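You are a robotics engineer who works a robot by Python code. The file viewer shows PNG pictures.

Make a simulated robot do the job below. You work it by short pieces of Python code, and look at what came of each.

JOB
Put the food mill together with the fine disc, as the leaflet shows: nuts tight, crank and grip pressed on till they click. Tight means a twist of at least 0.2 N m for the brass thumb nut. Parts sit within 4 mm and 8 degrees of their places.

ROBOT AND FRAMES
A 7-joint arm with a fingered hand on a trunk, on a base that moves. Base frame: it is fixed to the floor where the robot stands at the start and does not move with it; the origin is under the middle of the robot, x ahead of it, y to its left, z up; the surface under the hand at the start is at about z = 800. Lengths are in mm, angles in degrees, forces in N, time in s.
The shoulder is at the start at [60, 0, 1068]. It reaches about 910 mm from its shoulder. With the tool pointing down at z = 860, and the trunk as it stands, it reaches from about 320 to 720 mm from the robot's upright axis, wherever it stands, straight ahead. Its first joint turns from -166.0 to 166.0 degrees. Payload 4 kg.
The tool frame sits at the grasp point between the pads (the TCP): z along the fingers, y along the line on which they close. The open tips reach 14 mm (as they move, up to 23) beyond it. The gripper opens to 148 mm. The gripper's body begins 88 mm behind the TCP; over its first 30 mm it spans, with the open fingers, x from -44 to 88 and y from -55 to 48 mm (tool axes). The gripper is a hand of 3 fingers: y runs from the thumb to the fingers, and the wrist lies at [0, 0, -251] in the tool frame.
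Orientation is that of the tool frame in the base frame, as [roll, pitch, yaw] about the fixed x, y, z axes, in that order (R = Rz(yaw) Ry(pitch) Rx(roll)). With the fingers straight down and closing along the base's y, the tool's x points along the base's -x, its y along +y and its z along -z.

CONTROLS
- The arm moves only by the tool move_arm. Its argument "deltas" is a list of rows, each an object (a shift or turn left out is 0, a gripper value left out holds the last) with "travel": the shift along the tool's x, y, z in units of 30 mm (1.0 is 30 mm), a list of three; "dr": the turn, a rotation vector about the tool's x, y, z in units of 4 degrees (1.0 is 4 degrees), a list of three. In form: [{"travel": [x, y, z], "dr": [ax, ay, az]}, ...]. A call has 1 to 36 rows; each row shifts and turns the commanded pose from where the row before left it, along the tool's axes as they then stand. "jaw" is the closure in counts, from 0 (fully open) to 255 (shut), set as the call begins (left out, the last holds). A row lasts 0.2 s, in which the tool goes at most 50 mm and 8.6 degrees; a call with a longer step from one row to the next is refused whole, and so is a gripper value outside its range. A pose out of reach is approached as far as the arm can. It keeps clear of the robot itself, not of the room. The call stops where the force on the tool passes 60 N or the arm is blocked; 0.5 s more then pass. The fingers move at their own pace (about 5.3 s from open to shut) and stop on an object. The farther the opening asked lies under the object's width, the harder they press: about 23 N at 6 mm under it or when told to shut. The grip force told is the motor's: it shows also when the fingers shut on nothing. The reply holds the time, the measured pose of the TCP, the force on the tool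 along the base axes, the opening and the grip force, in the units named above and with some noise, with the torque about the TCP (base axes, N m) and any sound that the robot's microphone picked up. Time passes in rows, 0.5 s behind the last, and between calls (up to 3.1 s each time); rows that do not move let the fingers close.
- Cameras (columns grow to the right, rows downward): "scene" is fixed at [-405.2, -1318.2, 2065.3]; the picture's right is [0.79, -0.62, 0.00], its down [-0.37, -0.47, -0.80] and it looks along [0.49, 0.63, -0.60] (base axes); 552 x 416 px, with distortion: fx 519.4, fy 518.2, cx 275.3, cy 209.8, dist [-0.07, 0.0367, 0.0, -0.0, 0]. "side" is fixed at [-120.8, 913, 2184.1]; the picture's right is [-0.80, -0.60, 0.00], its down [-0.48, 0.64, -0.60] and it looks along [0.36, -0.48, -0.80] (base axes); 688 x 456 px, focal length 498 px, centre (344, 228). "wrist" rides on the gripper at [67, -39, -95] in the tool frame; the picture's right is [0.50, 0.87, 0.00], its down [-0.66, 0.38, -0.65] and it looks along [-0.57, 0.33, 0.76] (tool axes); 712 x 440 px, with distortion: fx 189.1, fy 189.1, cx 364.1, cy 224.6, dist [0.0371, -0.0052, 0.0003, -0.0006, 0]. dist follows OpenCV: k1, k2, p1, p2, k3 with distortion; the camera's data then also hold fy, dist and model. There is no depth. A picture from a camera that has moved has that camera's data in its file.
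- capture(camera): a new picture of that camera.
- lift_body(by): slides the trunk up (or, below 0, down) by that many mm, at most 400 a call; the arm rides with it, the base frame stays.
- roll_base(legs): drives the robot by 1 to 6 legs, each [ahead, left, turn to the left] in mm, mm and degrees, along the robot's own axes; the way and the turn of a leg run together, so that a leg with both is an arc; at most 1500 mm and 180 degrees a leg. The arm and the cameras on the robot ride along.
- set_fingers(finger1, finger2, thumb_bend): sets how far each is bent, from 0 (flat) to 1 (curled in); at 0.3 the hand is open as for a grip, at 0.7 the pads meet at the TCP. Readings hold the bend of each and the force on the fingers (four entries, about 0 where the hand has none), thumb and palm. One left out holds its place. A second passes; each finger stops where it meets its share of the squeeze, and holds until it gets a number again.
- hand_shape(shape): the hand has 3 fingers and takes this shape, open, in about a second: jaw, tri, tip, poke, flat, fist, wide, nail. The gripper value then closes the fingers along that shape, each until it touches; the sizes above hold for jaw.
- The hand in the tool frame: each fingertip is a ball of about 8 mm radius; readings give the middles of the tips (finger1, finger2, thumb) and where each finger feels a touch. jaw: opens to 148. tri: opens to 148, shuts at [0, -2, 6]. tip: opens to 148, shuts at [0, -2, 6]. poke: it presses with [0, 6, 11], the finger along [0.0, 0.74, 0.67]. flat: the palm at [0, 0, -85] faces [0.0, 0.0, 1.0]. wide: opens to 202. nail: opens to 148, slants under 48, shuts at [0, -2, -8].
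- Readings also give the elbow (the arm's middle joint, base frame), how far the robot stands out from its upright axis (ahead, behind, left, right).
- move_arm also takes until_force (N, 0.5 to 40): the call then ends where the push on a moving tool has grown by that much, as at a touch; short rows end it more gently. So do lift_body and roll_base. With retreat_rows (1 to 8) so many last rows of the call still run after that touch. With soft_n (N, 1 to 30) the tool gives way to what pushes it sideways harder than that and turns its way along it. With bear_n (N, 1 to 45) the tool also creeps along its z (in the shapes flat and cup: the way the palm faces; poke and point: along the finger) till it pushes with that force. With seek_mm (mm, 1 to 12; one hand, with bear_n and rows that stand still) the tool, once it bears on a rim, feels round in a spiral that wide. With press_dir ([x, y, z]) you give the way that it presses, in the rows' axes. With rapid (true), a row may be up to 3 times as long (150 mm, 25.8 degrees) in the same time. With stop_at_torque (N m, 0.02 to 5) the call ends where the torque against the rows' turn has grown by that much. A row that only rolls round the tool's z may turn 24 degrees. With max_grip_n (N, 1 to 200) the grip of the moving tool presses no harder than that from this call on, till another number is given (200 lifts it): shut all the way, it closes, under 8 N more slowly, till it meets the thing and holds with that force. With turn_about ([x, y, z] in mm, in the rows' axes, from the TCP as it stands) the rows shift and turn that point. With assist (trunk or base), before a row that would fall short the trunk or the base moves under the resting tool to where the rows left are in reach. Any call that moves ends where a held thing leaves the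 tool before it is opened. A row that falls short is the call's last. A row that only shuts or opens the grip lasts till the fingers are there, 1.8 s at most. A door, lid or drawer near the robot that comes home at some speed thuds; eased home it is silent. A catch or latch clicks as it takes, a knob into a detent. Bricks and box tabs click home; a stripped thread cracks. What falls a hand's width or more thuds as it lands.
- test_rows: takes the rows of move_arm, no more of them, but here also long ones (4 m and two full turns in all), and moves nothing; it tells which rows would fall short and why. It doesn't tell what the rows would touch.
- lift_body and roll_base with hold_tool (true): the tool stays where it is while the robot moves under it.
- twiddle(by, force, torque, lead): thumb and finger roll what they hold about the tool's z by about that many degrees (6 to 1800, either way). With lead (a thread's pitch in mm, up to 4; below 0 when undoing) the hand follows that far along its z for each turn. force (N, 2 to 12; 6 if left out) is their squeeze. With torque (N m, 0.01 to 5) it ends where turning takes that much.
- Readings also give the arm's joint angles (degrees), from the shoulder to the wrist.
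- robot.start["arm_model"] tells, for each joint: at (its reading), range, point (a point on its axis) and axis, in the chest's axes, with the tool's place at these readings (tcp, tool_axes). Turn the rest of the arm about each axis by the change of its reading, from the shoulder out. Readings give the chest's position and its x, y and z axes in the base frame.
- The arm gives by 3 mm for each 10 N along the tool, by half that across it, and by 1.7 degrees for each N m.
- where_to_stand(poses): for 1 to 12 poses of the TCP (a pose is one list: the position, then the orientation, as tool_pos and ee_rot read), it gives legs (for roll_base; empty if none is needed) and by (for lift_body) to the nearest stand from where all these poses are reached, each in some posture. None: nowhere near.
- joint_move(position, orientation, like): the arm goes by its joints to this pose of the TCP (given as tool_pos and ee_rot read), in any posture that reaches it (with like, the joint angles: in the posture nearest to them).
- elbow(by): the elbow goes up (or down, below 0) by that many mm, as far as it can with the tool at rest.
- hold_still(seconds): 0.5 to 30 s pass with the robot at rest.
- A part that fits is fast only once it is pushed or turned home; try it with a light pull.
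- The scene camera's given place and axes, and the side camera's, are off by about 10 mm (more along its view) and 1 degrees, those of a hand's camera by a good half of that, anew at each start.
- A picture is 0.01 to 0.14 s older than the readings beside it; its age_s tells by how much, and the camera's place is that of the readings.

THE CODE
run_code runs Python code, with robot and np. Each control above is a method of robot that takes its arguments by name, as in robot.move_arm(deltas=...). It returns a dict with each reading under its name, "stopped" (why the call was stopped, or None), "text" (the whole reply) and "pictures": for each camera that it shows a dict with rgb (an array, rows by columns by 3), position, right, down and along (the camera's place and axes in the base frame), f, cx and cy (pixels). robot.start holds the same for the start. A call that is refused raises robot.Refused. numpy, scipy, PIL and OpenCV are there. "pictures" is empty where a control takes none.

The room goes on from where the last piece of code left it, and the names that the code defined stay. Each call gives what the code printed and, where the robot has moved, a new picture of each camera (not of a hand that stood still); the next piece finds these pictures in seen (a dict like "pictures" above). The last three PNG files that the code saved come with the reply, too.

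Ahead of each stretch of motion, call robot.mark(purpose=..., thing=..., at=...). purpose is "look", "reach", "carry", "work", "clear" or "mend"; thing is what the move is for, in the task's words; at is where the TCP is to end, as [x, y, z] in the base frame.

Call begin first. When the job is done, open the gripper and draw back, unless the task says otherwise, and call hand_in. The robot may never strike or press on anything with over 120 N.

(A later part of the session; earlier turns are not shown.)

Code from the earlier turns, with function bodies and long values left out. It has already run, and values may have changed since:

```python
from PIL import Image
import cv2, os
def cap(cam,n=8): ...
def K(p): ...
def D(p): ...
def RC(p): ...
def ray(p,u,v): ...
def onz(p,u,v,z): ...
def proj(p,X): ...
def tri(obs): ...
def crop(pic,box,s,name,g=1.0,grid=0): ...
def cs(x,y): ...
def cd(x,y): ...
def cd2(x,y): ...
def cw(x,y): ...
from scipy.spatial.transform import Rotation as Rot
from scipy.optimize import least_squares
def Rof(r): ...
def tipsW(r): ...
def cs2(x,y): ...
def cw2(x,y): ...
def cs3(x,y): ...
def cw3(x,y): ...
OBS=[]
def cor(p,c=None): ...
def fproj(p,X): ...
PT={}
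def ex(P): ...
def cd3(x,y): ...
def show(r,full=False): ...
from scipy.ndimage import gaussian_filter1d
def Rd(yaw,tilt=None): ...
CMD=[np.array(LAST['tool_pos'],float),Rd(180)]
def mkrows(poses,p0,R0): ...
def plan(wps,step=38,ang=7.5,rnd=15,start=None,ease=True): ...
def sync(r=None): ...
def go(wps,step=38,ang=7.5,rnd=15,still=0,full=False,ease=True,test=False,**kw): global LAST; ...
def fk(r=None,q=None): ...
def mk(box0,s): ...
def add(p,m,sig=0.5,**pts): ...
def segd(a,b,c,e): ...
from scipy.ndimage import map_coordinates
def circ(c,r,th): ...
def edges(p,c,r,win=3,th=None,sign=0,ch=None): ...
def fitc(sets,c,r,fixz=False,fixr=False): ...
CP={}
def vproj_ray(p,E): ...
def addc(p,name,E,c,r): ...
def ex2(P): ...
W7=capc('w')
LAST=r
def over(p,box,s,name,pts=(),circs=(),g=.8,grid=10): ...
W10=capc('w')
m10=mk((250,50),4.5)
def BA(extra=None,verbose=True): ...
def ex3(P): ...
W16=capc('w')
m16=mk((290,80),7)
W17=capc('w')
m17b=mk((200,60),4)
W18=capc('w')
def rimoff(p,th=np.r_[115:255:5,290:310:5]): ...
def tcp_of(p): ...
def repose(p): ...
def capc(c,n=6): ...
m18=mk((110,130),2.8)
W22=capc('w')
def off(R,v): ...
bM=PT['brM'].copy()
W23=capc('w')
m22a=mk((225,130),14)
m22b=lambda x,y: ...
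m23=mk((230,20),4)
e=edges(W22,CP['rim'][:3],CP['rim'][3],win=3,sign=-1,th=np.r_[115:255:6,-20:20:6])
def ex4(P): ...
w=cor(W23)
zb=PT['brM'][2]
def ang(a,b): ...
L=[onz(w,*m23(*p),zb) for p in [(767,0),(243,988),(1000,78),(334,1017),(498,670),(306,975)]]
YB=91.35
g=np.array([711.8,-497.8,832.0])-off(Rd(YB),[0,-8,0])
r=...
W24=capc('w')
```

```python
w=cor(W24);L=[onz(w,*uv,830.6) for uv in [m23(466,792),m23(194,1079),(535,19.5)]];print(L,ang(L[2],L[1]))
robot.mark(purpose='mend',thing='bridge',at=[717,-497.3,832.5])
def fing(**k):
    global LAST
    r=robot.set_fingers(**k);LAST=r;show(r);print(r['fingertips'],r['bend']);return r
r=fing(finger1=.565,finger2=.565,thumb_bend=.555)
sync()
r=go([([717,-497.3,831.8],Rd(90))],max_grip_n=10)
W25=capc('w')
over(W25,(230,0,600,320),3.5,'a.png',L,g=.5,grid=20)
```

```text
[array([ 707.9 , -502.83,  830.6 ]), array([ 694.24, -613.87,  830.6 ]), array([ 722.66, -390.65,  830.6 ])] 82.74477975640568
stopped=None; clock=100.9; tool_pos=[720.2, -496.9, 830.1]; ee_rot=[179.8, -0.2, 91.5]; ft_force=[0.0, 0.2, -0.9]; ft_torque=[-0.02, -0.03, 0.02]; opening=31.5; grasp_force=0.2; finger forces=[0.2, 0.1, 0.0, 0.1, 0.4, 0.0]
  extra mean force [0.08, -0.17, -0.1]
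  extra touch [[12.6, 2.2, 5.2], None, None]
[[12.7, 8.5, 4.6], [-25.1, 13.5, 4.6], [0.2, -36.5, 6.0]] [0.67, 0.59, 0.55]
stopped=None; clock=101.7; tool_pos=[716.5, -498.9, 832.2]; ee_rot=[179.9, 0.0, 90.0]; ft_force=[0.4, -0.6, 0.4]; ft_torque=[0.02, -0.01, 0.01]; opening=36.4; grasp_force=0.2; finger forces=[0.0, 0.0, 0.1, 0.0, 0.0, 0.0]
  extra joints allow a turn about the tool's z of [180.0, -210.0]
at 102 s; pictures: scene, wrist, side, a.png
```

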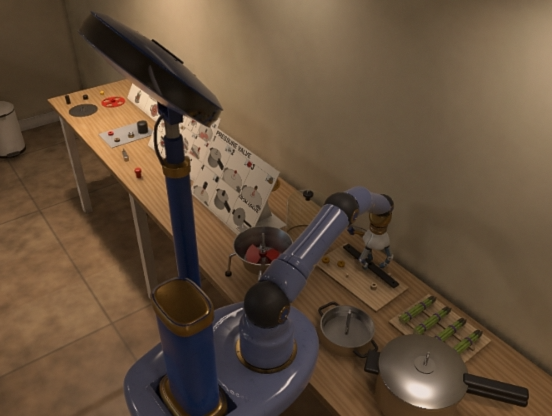

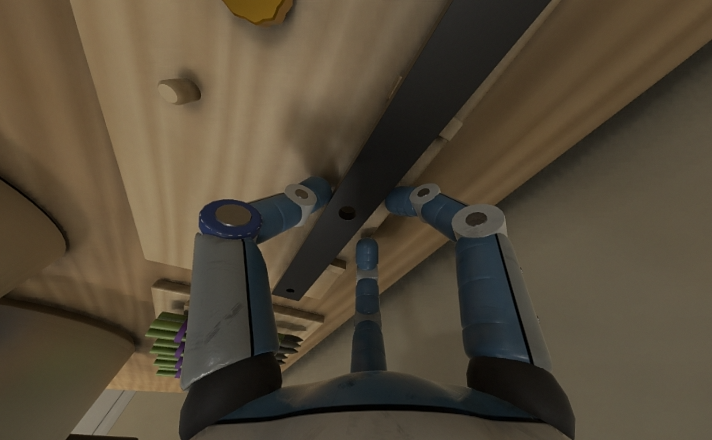

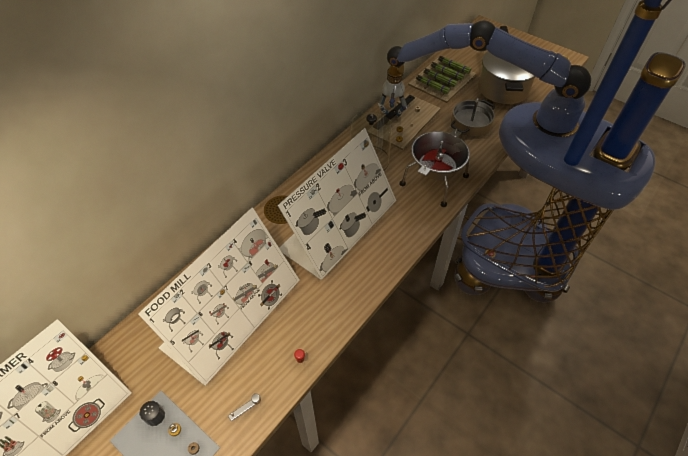

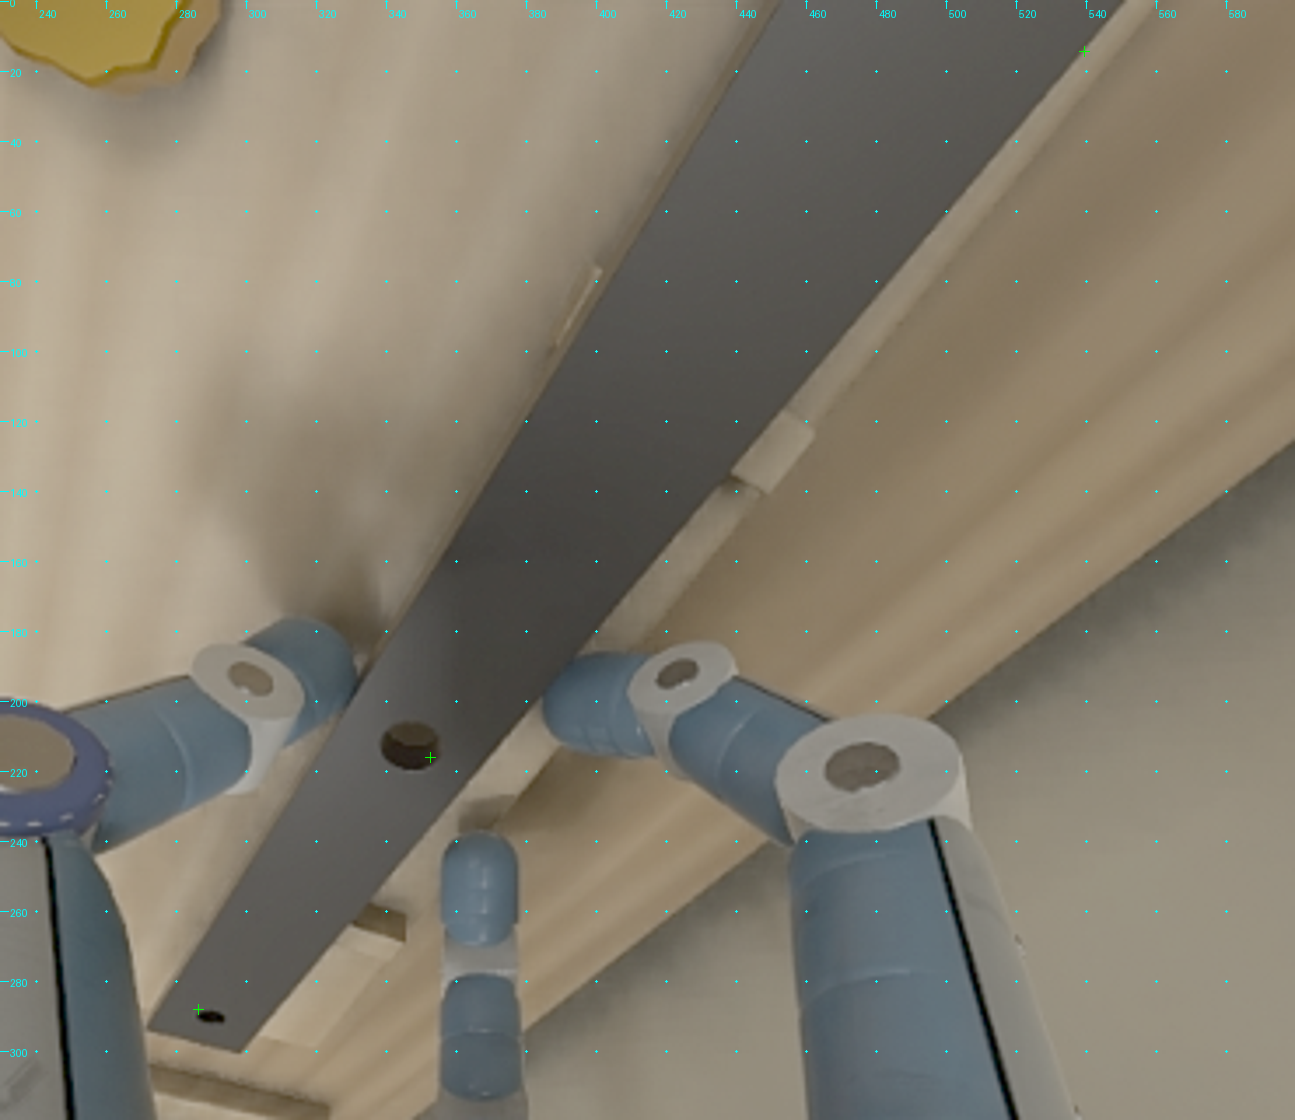

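```python
print(LAST['fingertips'],LAST['bend'])
m25=mk((230,0),3.5);w=cor(W25);L=[onz(w,*uv,830.6) for uv in [m25(411,745),m25(210,1017)]];print(L,ang(L[0],L[1]))
r=fing(finger1=.565,finger2=.565)
```

```text
[[20.2, 12.3, 5.0], [-29.1, 17.8, 7.0], [-0.2, -35.7, 5.1]] [0.62, 0.56, 0.55]
[array([ 703.27, -501.87,  830.6 ]), array([ 697.93, -616.07,  830.6 ])] 87.3267063131619
stopped=None; clock=102.7; tool_pos=[716.5, -498.9, 832.2]; ee_rot=[179.9, 0.0, 90.1]; ft_force=[-0.1, 0.1, 0.3]; ft_torque=[-0.01, -0.03, 0.03]; opening=45.3; grasp_force=0.0; finger forces=[0.0, 0.0, 0.0, 0.1, 0.1, 0.1]
  extra mean force [-0.1, 0.0, -0.11]
[[28.6, 16.9, 6.0], [-29.1, 17.8, 7.0], [-0.6, -34.9, 6.6]] [0.56, 0.56, 0.56]
at 103 s; pictures: scene, wrist, side
```

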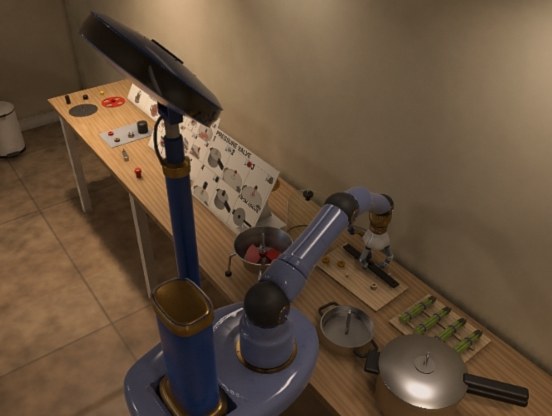

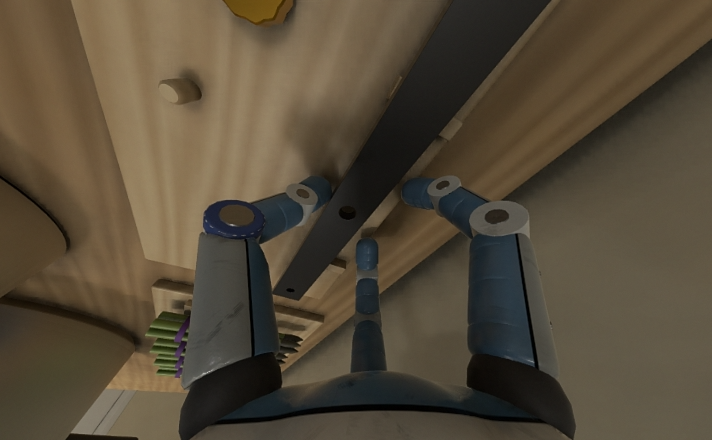

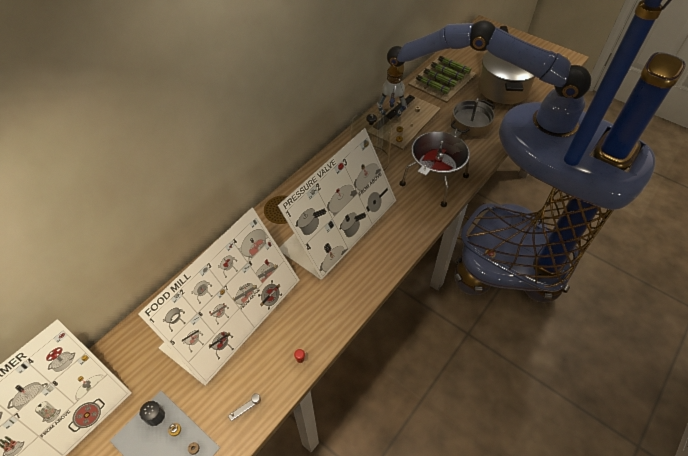

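```python
r=fing(thumb_bend=.72)
def hold(t=.6):
    global LAST
    r=robot.hold_still(seconds=t);LAST=r;show(r);print(r['fingertips'],r['bend']);return r
r=hold(1.0)
W26=capc('w')
over(W26,(230,0,600,320),3.5,'a.png',L,g=.5,grid=20)
```

```text
stopped=None; clock=104.0; tool_pos=[716.4, -498.9, 832.5]; ee_rot=[179.9, 0.0, 90.0]; ft_force=[-0.1, 0.8, 0.9]; ft_torque=[0.02, 0.04, -0.02]; opening=35.9; grasp_force=2.5; finger forces=[1.6, 0.9, 0.1, 0.0, 2.9, 0.0]
  extra mean force [-0.32, 0.09, 0.55]
  extra touch [[30.0, 11.3, 5.1], [-29.0, 11.0, 6.0], [-0.3, -16.5, 9.9]]
[[29.0, 18.6, 6.0], [-28.9, 18.0, 6.5], [0.0, -22.8, 10.8]] [0.55, 0.56, 0.66]
stopped=None; clock=105.0; tool_pos=[716.5, -498.8, 832.7]; ee_rot=[180.0, 0.0, 90.0]; ft_force=[0.0, -0.6, 1.5]; ft_torque=[0.01, 0.02, 0.01]; opening=35.2; grasp_force=4.8; finger forces=[3.4, 1.7, 0.1, 0.0, 4.8, 0.0]
  extra mean force [0.11, 0.41, 1.63]
  extra touch [[29.4, 11.4, 5.8], [-29.1, 10.9, 6.1], [0.8, -17.0, 10.1]]
[[29.1, 16.2, 4.3], [-29.6, 16.9, 4.6], [0.0, -22.8, 10.8]] [0.56, 0.56, 0.66]
at 105 s; pictures: scene, wrist, side, a.png
```

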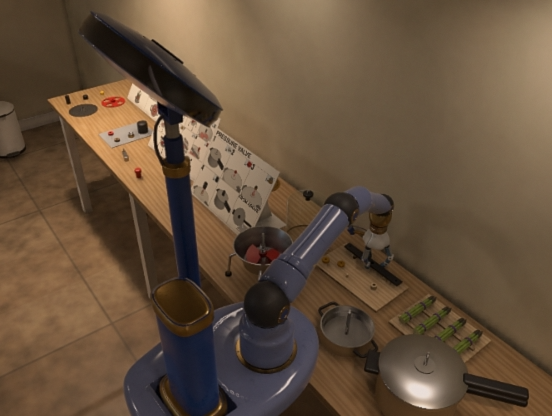

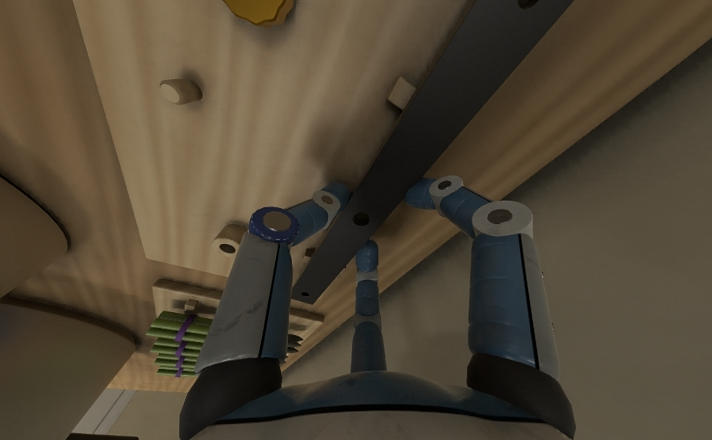

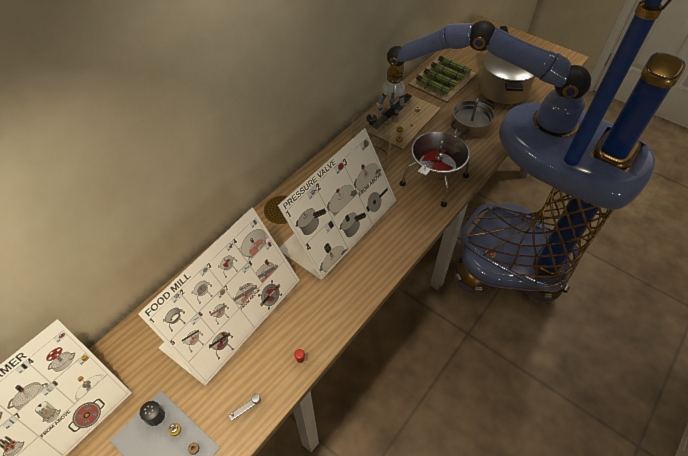

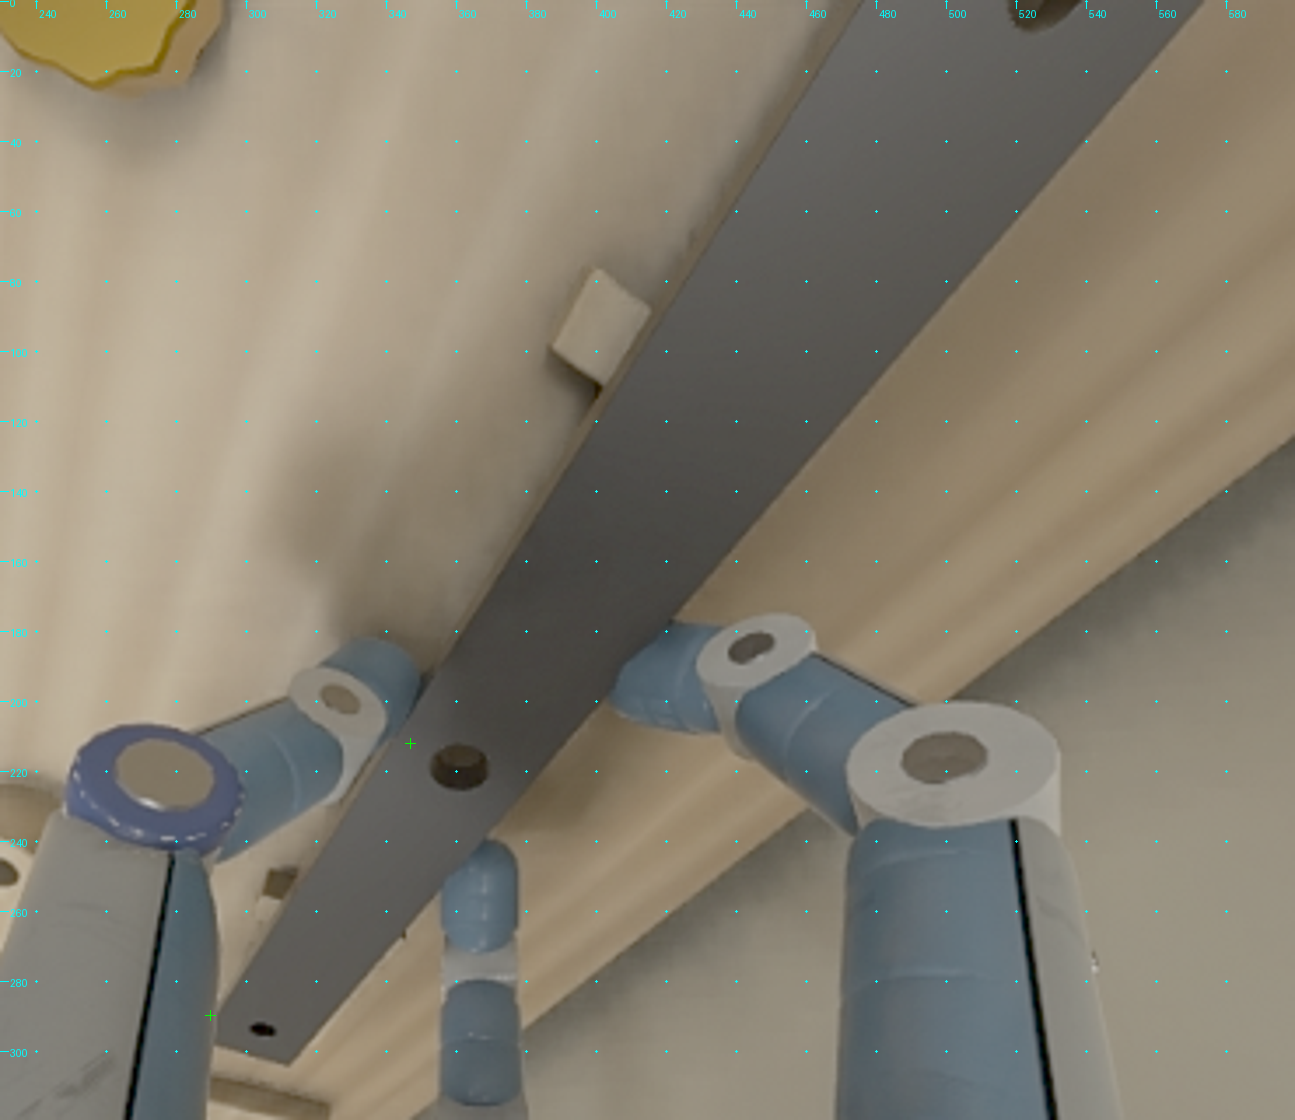

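```python
robot.mark(purpose='carry',thing='bridge',at=[387,-292,961])
sync()
r=go([CMD[0]+[0,0,24]],step=6,full=True)
W27=capc('w')
w=cor(W26);L=[onz(w,*uv,830.6) for uv in [m25(459,767),m25(262,1029),m25(289,1065),m25(864,0),m25(1203,0)]];print(L,ang(L[0],L[1]))
def carry(X,p,q): return q['t']+q['Rt']@p['Rt'].T@(np.array(X)-p['t'])
over(W27,(230,0,600,320),3.5,'a.png',[carry(X,W26,W27) for X in L],g=.5,grid=20)
```

```text
stopped=None; clock=106.4; tool_pos=[716.0, -498.8, 856.7]; ee_rot=[179.9, 0.0, 90.1]; ft_force=[-0.4, -0.7, -0.4]; ft_torque=[-0.03, 0.04, -0.01]; opening=34.7; grasp_force=4.1; finger forces=[3.1, 1.7, 0.1, 0.0, 4.7, 0.1]; fingertips=[[29.1, 16.2, 4.3], [-29.6, 16.9, 4.6], [0.0, -22.8, 10.8]]; joint angles=[-14.0, 65.4, 0.2, 57.1, -0.2, 57.2, 14.5]; elbow=[430.8, -570.6, 1251.0]; robot x, y, heading=[62.2, -650.9, 0.6]; chest position=[61.3, -653.1, 1143.9]; trunk travel left (down, up)=[-578.0, 12.0]; bend=[0.56, 0.56, 0.66]
  extra touch [[29.3, 10.9, 6.8], [-29.9, 10.9, 5.7], [0.0, -17.4, 9.5]]
  extra joints allow a turn about the tool's z of [180.0, -210.0]
[array([ 714.02, -502.28,  830.6 ]), array([ 712.86, -616.33,  830.6 ]), array([ 727.21, -633.03,  830.6 ]), array([ 700.89, -398.95,  830.6 ]), array([ 729.44, -382.94,  830.6 ])] 89.41938360100386
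at 106 s; pictures: scene, wrist, side, a.png
```

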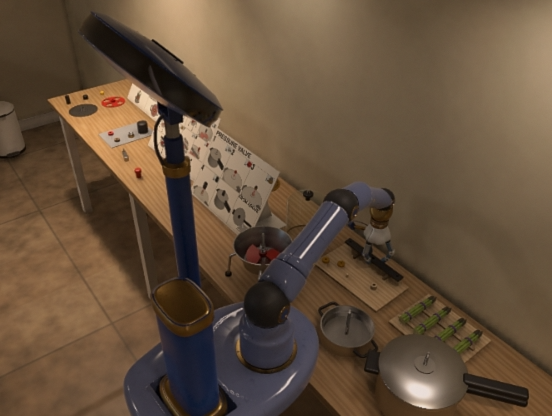

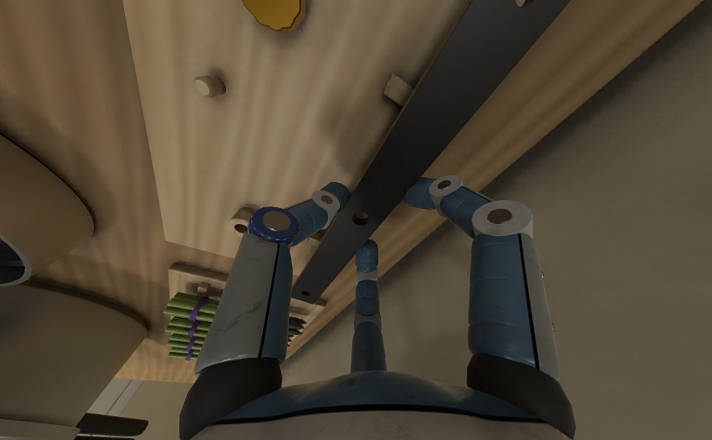

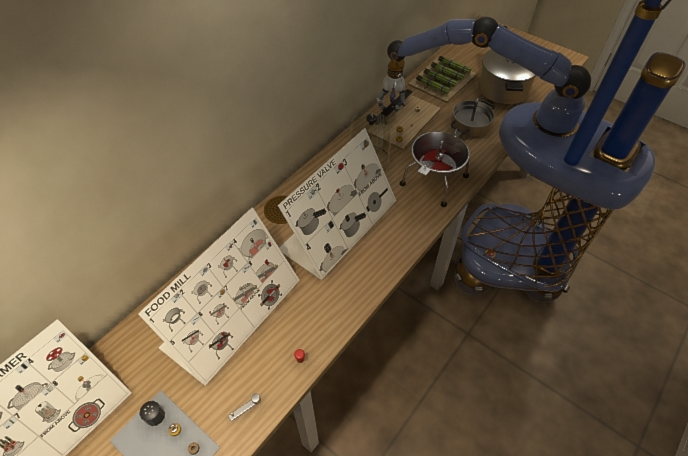

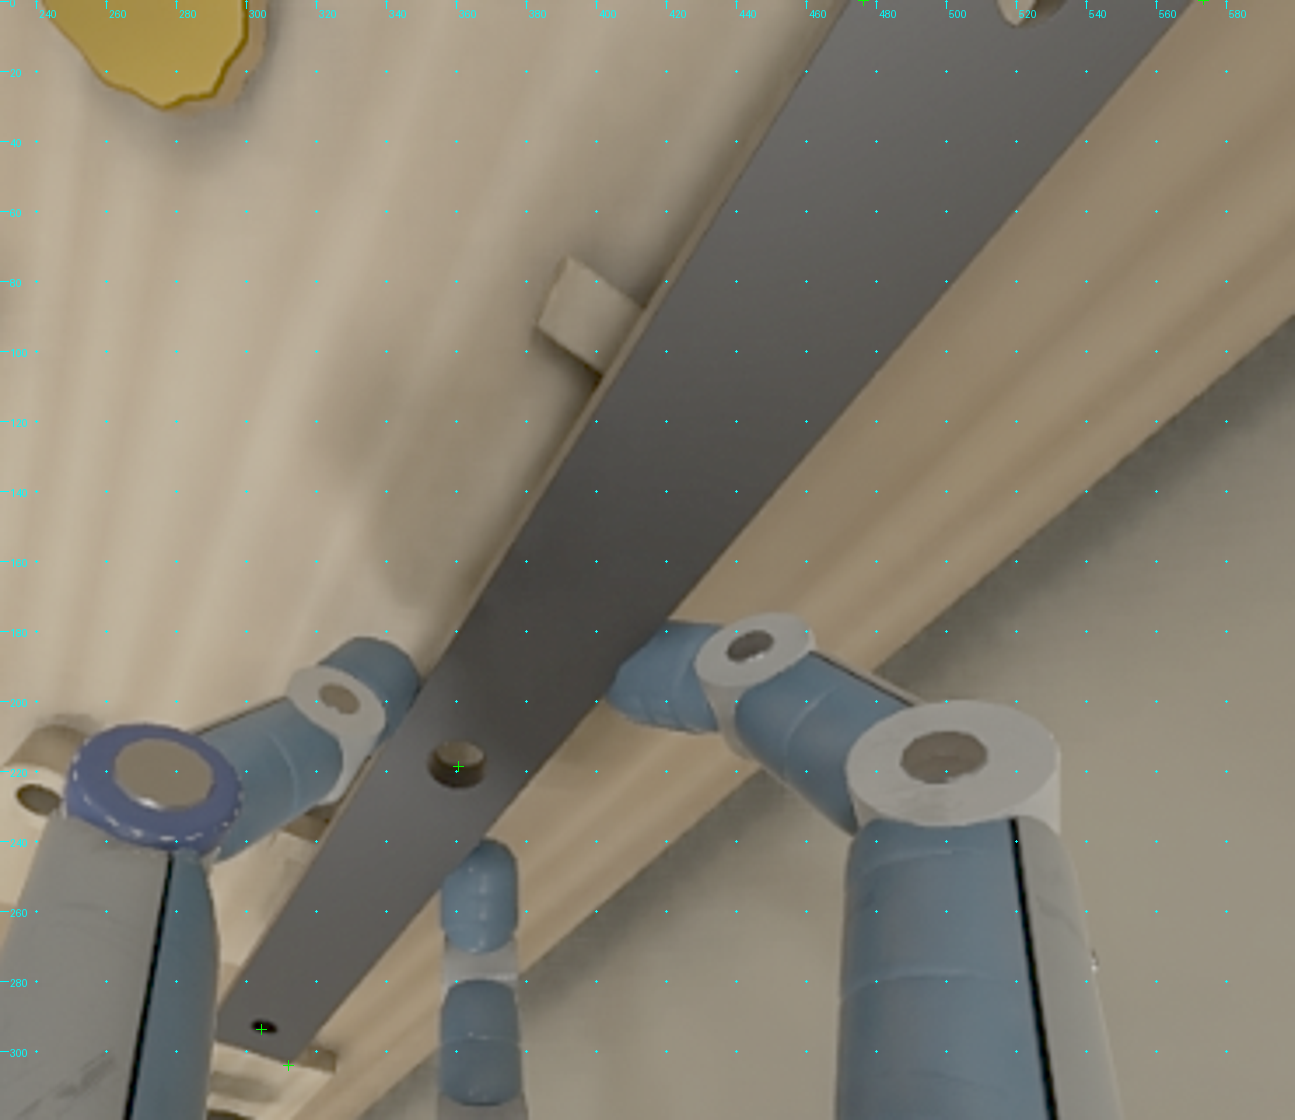

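```python
def edge_pts(p,X,N,win=4,sign=0,ch=None):
    q=cor(p);a=np.atleast_2d(proj(q,X));n=np.atleast_2d(proj(q,X+N*.1))-a;n/=np.linalg.norm(n,axis=1)[:,None]
    g=p['f32'].mean(2) if ch is None else p['f32']@np.array(ch,float);ss=np.arange(-win,win+.01,.1);out=[]
    for ai,ni in zip(a,n):
        if not(5<ai[0]<g.shape[1]-6 and 5<ai[1]<g.shape[0]-6): continue
        xy=ai+ss[:,None]*ni;v=gaussian_filter1d(map_coordinates(g,[xy[:,1],xy[:,0]],order=1),5,order=1,mode='nearest')*10
        v=np.abs(v) if sign==0 else v*sign;i=v.argmax()
        if 3<i<len(ss)-4 and v[i]>2: out.append(xy[i])
    return np.array(out)
def fitbar(p,uvM,uvF,c0,yaw0,uvN=None):
    q=cor(p);x=np.array([*c0,0,0,yaw0],float)
    def Rb(x): return Rot.from_euler('xyz',x[3:],degrees=True).as_matrix()
    for it in range(2):
        sets=[]
        for sy in (14,-14):
            xs=np.r_[-112:-45:6,45:105:3];X=x[:3]+np.c_[xs,0*xs+sy,0*xs]@Rb(x).T
            sets.append((sy,[ray(q,*uv) for uv in edge_pts(p,X,Rb(x)[:,1]*np.sign(sy),4 if it==0 else 2.5,1,[1,0,-1])]))
        def f(x):
            R=Rb(x);r=[(fproj(q,x[:3])-uvM)/.25,(fproj(q,x[:3]-112*R[:,0])-uvF)/.25,[(x[2]-c0[2])/.7,x[3]/3,x[4]/2]]
            for sy,rs in sets:
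                for o,d in rs:
                    t=(x[:3]-o)@R[:,2]/(d@R[:,2]);r.append([((o+t*d-x[:3])@R[:,1]-sy)*189/t/1.0])
            return np.concatenate(r)
        s=least_squares(f,x,loss='soft_l1');x=s.x
    print('bar',x,'res',s.fun[:7].round(1),np.median(abs(s.fun[7:])).round(2),len(s.fun));return x
b26=fitbar(W26,m25(459,767),m25(262,1029),[714,-502.3,830.6],89.5)
b27=fitbar(W27,m25(457,764),m25(264,1027),carry(b26[:3],W26,W27)-[0,0,.5],89.8)
bt=W27['Rt'].T@(b27[:3]-W27['t']);dy=b27[5]-LAST['ee_rot'][2];print(bt,dy)
YH=91.85-dy
g=np.array([384.6,-294.7,0])-Rd(YH)@bt;print(g,YH)
sync()
r=go([([690,-497,960],Rd(90.5)),([520,-475,1042],Rd(YH)),[g[0]+4,g[1]-10,1045],[g[0],g[1],1016]],step=28,rnd=25)
W28=capc('w');D28=capc('d')
over(W28,(230,0,600,320),3.5,'a.png',[carry(b27[:3],W27,W28),PT['studLtop'],PT['studRtop'],PT['earLa'],PT['earRa'],PT['earRb'],[385.2,-293.9,993.6]],[CP['rim']],g=.6,grid=20)
```

```text
bar [ 714.   -502.09  830.93   -4.28    0.46   89.31] res [ 0.4  0.4  1.   0.3  0.5 -1.4  0.2] 0.09 69
bar [ 712.96 -501.77  854.74   -5.75    0.23   89.74] res [ 0.9  0.7  0.2 -0.1  0.5 -1.9  0.1] 0.1 70
[-2.97 -3.05  1.95] -0.35686418901946126
[ 387.54 -291.62    1.95] 92.20686418901946
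stopped=None; clock=111.3; tool_pos=[388.5, -290.7, 1016.5]; ee_rot=[-179.9, -0.4, 92.0]; ft_force=[0.1, 0.0, -0.7]; ft_torque=[-0.01, -0.05, -0.02]; opening=34.7; grasp_force=4.7; finger forces=[3.0, 1.5, 0.1, 0.0, 4.7, 0.1]
  extra touch [[29.4, 10.9, 5.6], [-30.4, 10.5, 5.6], [0.2, -17.1, 9.8]]
  extra joints allow a turn about the tool's z of [170.0, -270.0]
at 111 s; pictures: scene, wrist, side, a.png
```

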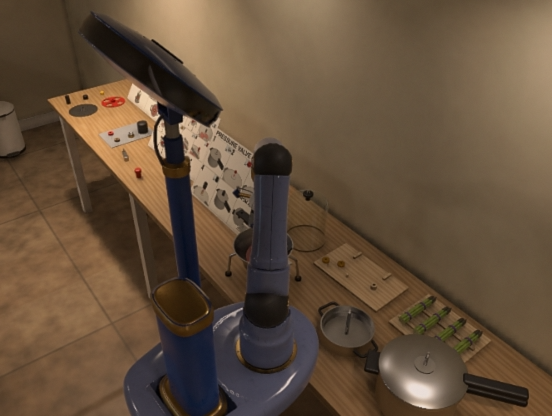

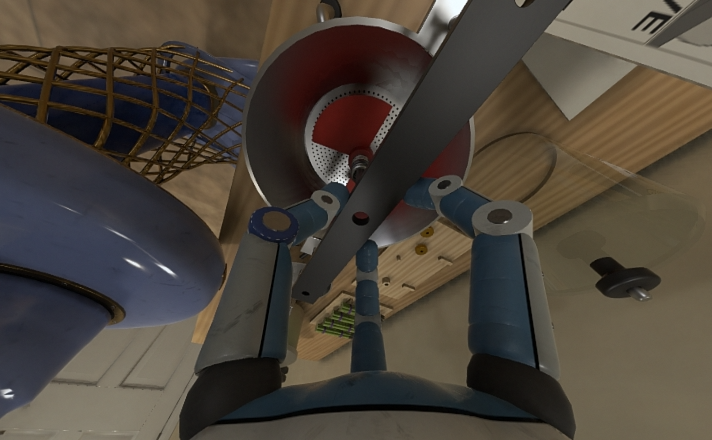

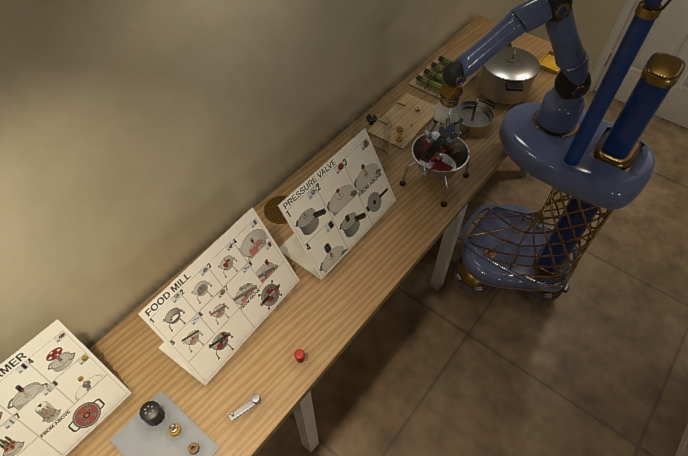

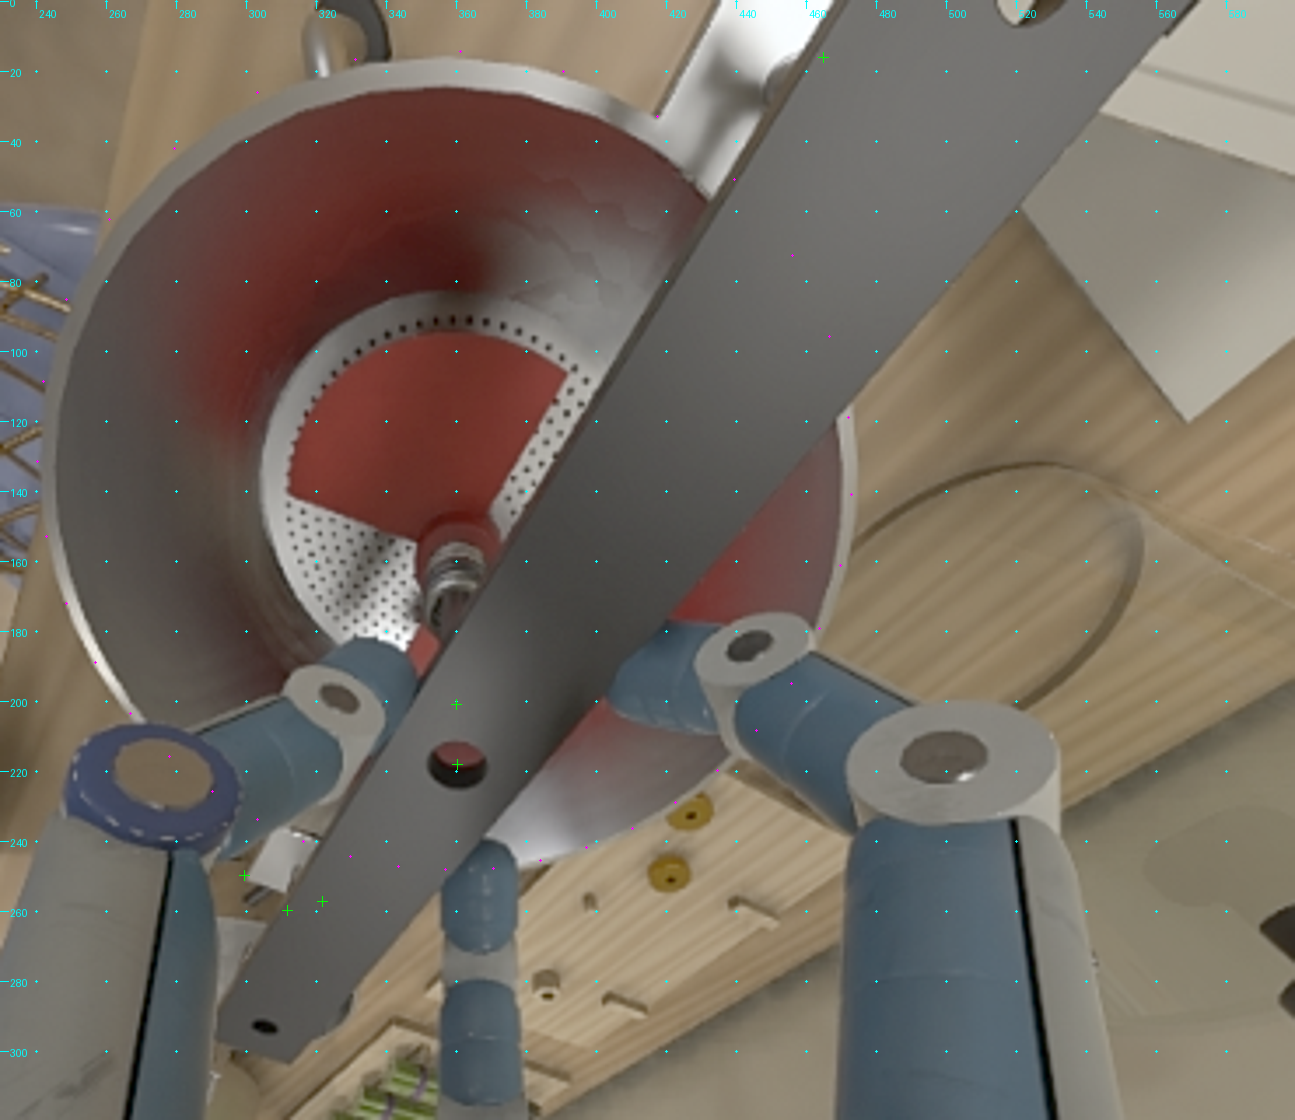

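```python
TH92=np.r_[105:222:4,-62:-42:4,-5:32:4]
def rimfit(p,th,free=True):
    e=edges(p,CP['rim'][:3],CP['rim'][3],win=3.5,sign=-1,th=th,ch=[-.6,0,1.2]); x,m,n=fitc([(p,e)],CP['rim'][:3],CP['rim'][3],not free,True); return x[:3],round(m,2),n,e
print(rimfit(W28,TH92)[:3],rimfit(W28,TH92,False)[:3])
print('W22',rimfit(W22,np.r_[115:255:6,-20:20:6])[:3],'W16',rimfit(W16,np.r_[115:255:5,290:310:5,20:45:5])[:3])
addc(W28,'rim',rimfit(W28,TH92)[3],[0,0,0],0)
add(W28,m25,nut1=(691,815),nut2=(671,879),sock=(548,994),earRa=(247,876),pvfoot=(1188,424),peg=(591,907))
BA(ex4,['studLtop','studRtop','nut1','nut2','brM','shafttop','hub2','peg','pvfoot'])
print(rimfit(W28,TH92)[:3],rimfit(W28,TH92,False)[:3])
print('shaft',onz(cor(W22),*m16(534,737),PT['shafttop'][2]+69),rimfit(W22,np.r_[115:255:6,-20:20:6],False)[:3],ang(PT['studL'],PT['studR']))
b26=fitbar(W26,m25(459,767),m25(262,1029),[714,-502.3,PT['brM'][2]],89.5)
b28=fitbar(W28,m25(457,765),m25(264,1027),carry(b26[:3],W26,W28)-[0,0,.3],91.7)
over(W28,(325,135,395,235),12,'a.png',[b28[:3],[385.2,-293.9,993.6],[*CP['rim'][:2],946],[*CP['rim'][:2],916]],[[*CP['rim'][:2],946,8],[*CP['rim'][:2],916,13.5]],g=.6)
```

```text
(array([ 385.02, -296.02,  951.9 ]), 0.11, 30) (array([ 384.39, -296.31,  950.47]), 0.25, 30)
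W22 (array([ 384.37, -295.58,  949.77]), 0.09, 31) W16 (array([ 383.51, -294.64,  950.12]), 0.08, 33)
s [  4.19  -0.93 -15.07   0.09  -0.98   0.38]
d [-3.08  0.77 11.02 -0.12  0.11  0.  ]
w [-1.63  0.71 -4.86  0.23 -0.38 -0.05]
brM [ 712.2 -497.7  830.6] s0.4 d0.5 w0.3 w0.4 w0.2 w0.3 w0.2 w0.1 w0.7 w0.1
hub2 [ 384.1 -294.5  900.7] w0.2 s0.0 w0.1 w0.2
nut1 [ 599.2 -382.4  826.4] s0.3 d0.2 w0.7 w0.7 w0.2 w0.1 w0.1 w0.4 w0.2 w0.3
nut2 [ 629.1 -430.7  826.5] s0.4 d0.2 w0.1 w0.2 w0.2 w0.2 w0.2 w0.2 w0.2 w0.1 w0.2
peg [ 607.  -484.2  826.3] w0.5 w0.2 w0.4 w0.3 w1.3
pvfoot [ 632.1 -125.8  805.2] w0.2 s0.6 w0.3 w1.1 w0.2
shafttop [ 637.7 -578.8  924.6] s0.7 d0.2 w0.7 w0.5 w0.5 w0.2 w0.7
studLtop [ 380.2 -183.9  971.6] d0.1 w0.6 w0.1
studRtop [ 387.5 -408.1  971.6] d0.1 w0.8 w0.6 w0.4 w0.1 w0.0 w0.7 w0.2
{'disc0': array([728.71, -51.89, 803.02,  64.52]), 'rim': array([ 383.99, -295.89,  950.69,  100.12]), 'hole': array([ 383.98, -295.97,  881.12,   57.96])}
[[-0.05  0.05 -0.56 -0.02  0.    0.01]
 [ 0.71 -0.01  0.36  0.   -0.06 -0.02]
 [-0.26 -0.75  0.2  -0.01  0.02  0.01]
 [-0.76  0.03 -0.32 -0.01  0.06  0.02]
 [ 0.75  1.1   0.6   0.09 -0.07 -0.03]
 [-0.47  0.27 -0.74 -0.    0.04  0.01]]
(array([ 384.83, -296.18,  951.95]), 0.14, 31) (array([ 384.25, -296.43,  950.69]), 0.33, 31)
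shaft [ 385.76 -294.05  993.59] (array([ 384.5 , -295.81,  950.69]), 0.08, 31) 91.88454749194271
bar [ 713.74 -502.21  830.91   -4.34    0.47   89.31] res [ 0.4  0.4  1.   0.3  0.5 -1.4  0.2] 0.09 69
bar [ 385.45 -294.16 1014.4    -6.09   -0.01   91.79] res [ 0.8  0.5  1.6  0.7  0.  -2.  -0. ] 0.15 64
at 111 s; pictures: a.png
```

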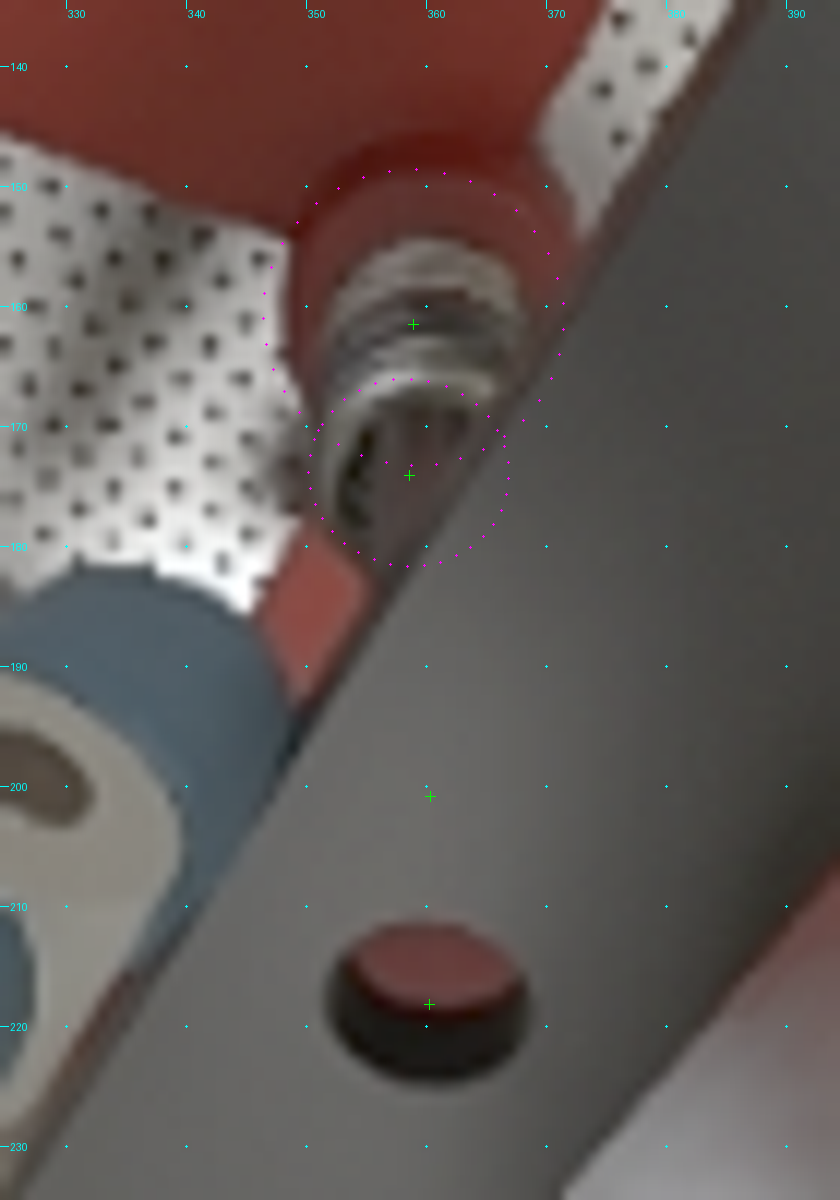

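```python
c=np.array(LAST['tool_pos']);CMD[0]=c.copy()
r=go([c+[-.4,-.5,-14],c+[-1.2,-1.4,-24],c+[-1.6,-2,-31]],step=4,rnd=0,ease=False,until_force=2)
W29=capc('w')
print(rimfit(W29,TH92)[:3],rimfit(W29,TH92,False)[:3])
over(W29,(230,0,600,320),3.5,'a.png',[carry(b28[:3],W28,W29),PT['studLtop'],PT['studRtop'],PT['earLa'],PT['earRa'],PT['earRb'],[385.2,-293.9,993.6]],[CP['rim']],g=.6,grid=20)
b29=fitbar(W29,m25(457,765),m25(264,1027),carry(b28[:3],W28,W29),91.7)
```

```text
stopped=None; clock=113.3; tool_pos=[386.9, -289.6, 984.8]; ee_rot=[-179.9, -0.4, 92.0]; ft_force=[0.1, 0.2, 0.1]; ft_torque=[0.03, -0.02, -0.01]; opening=34.7; grasp_force=4.7; finger forces=[3.1, 1.6, 0.1, 0.0, 4.7, 0.0]
  extra touch [[28.6, 11.3, 6.0], [-30.5, 11.0, 6.2], [-0.8, -16.9, 9.8]]
  extra joints allow a turn about the tool's z of [170.0, -270.0]
(array([ 384.69, -294.95,  951.58]), 0.28, 38) (array([ 384.09, -295.23,  950.69]), 0.31, 38)
bar [ 383.18 -292.35  983.7    -7.66   -0.39   92.01] res [-0.4 -0.2  1.2  0.3  1.4 -2.6 -0.2] 0.32 60
at 113 s; pictures: scene, wrist, side, a.png
```

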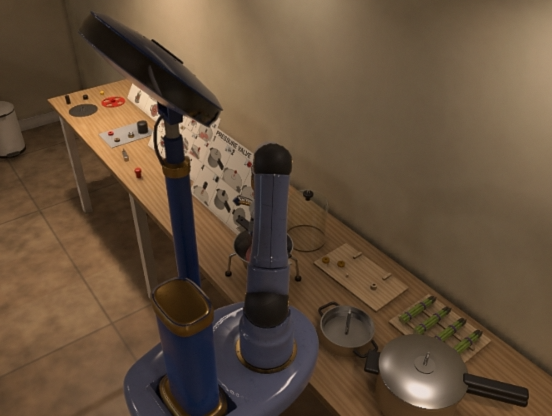

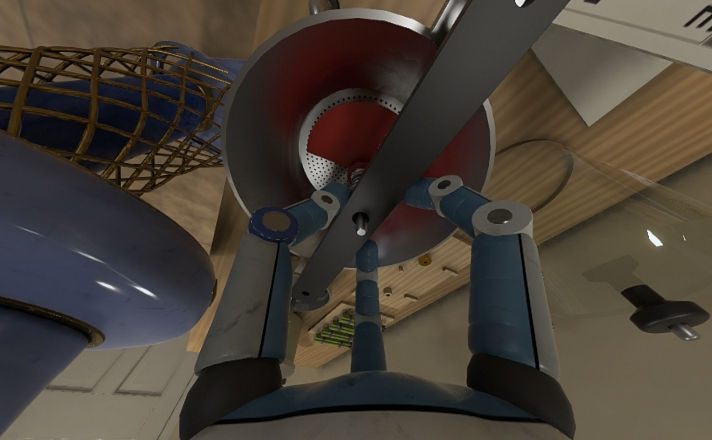

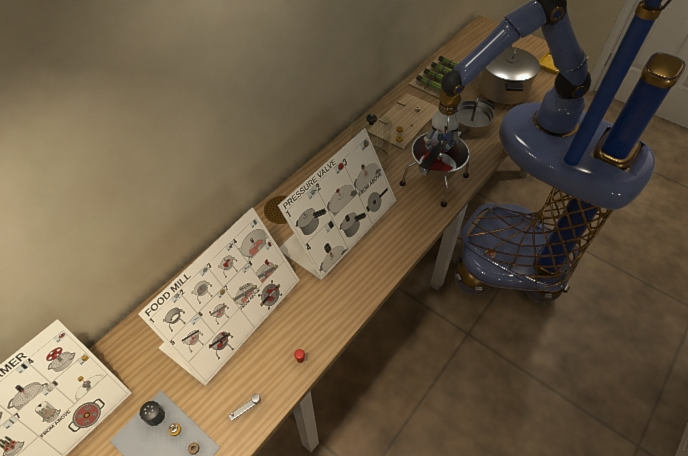

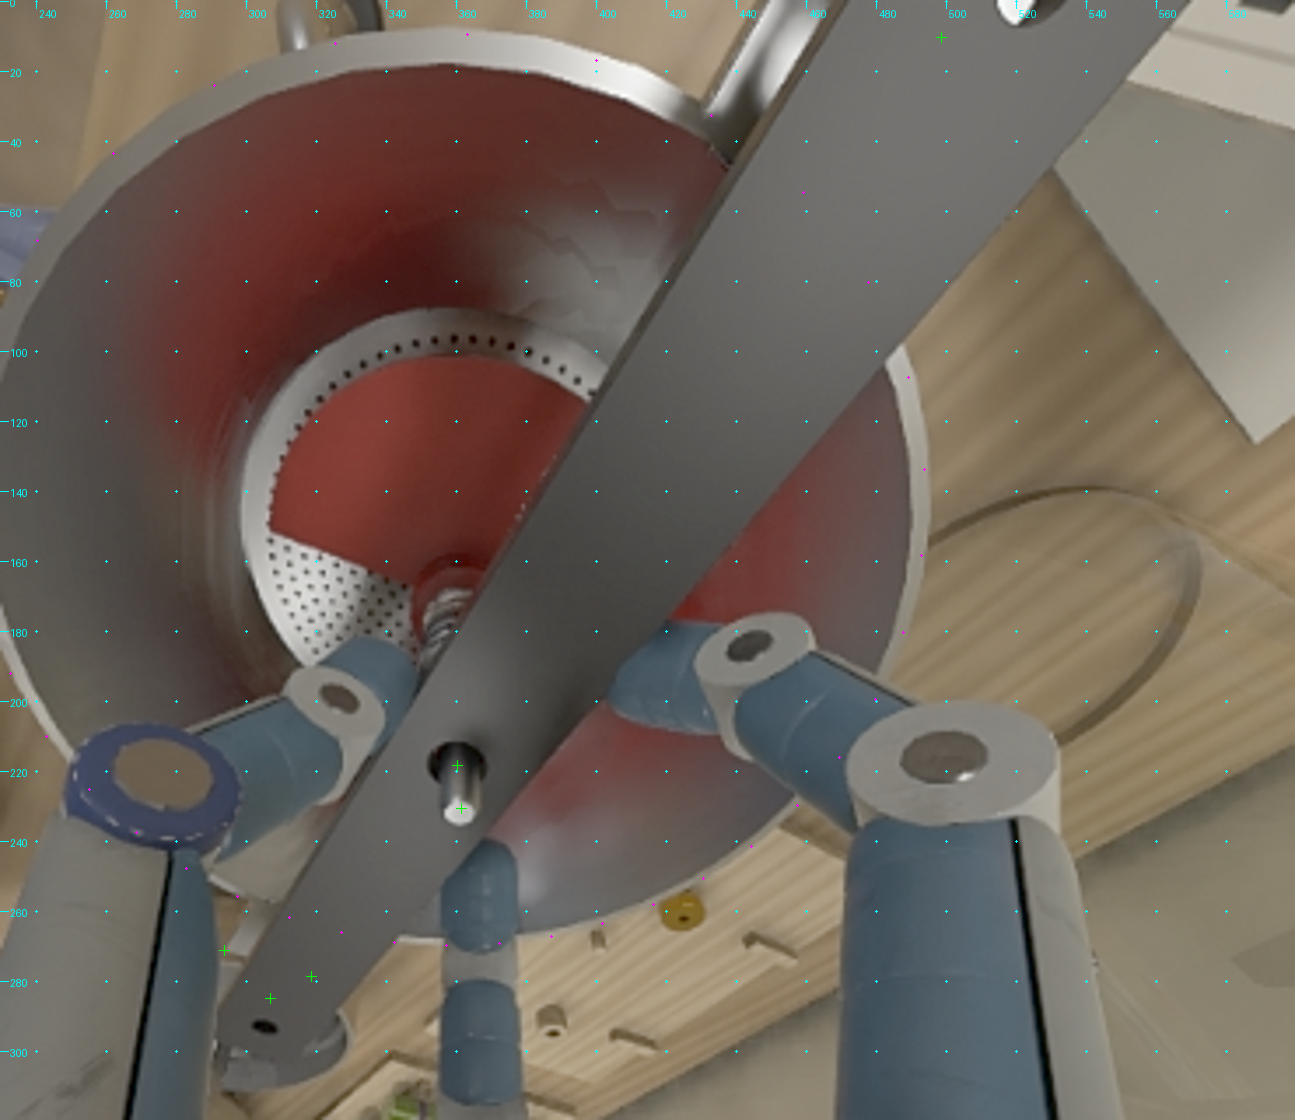

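```python
print(W28['st']['joint angles'],W29['st']['joint angles'])
def barerr(p):
    rc=(rimfit(p,TH92)[0]+rimfit(p,TH92,False)[0])/2; b=carry(b28[:3]+[.8,0,-8],W28,p); return (rc-b)[:2],b[2]-rc[2]+950.7, LAST['ee_rot'][2]-92.0+b28[5]
print(barerr(W29))
r=go([CMD[0]+[-.3,-1.6,-1]],until_force=2);print(r['joint angles'])
W30=capc('w',4);print(barerr(W30))
```

```text
[-46.0, 24.3, 8.7, 103.8, -4.2, 52.1, 54.9] [-46.5, 27.1, 8.4, 105.6, -4.8, 47.5, 55.5]
(array([-0.26, -2.04]), np.float64(974.2683095566113), np.float64(91.79384729701268))
stopped=None; clock=114.0; tool_pos=[387.4, -293.9, 983.1]; ee_rot=[-179.9, -0.4, 92.1]; ft_force=[-0.4, -0.2, -1.2]; ft_torque=[0.0, -0.02, -0.01]; opening=34.7; grasp_force=5.0; finger forces=[3.0, 1.5, 0.0, 0.0, 4.7, 0.0]
  extra touch [[28.5, 10.7, 5.4], [-30.1, 10.3, 6.1], [-0.3, -16.8, 10.3]]
  extra joints allow a turn about the tool's z of [170.0, -270.0]
[-46.3, 26.8, 8.4, 106.1, -4.8, 47.1, 55.4]
(array([-0.51,  1.91]), np.float64(972.4129216451181), np.float64(91.89384729701267))
at 114 s; pictures: scene, wrist, side
```

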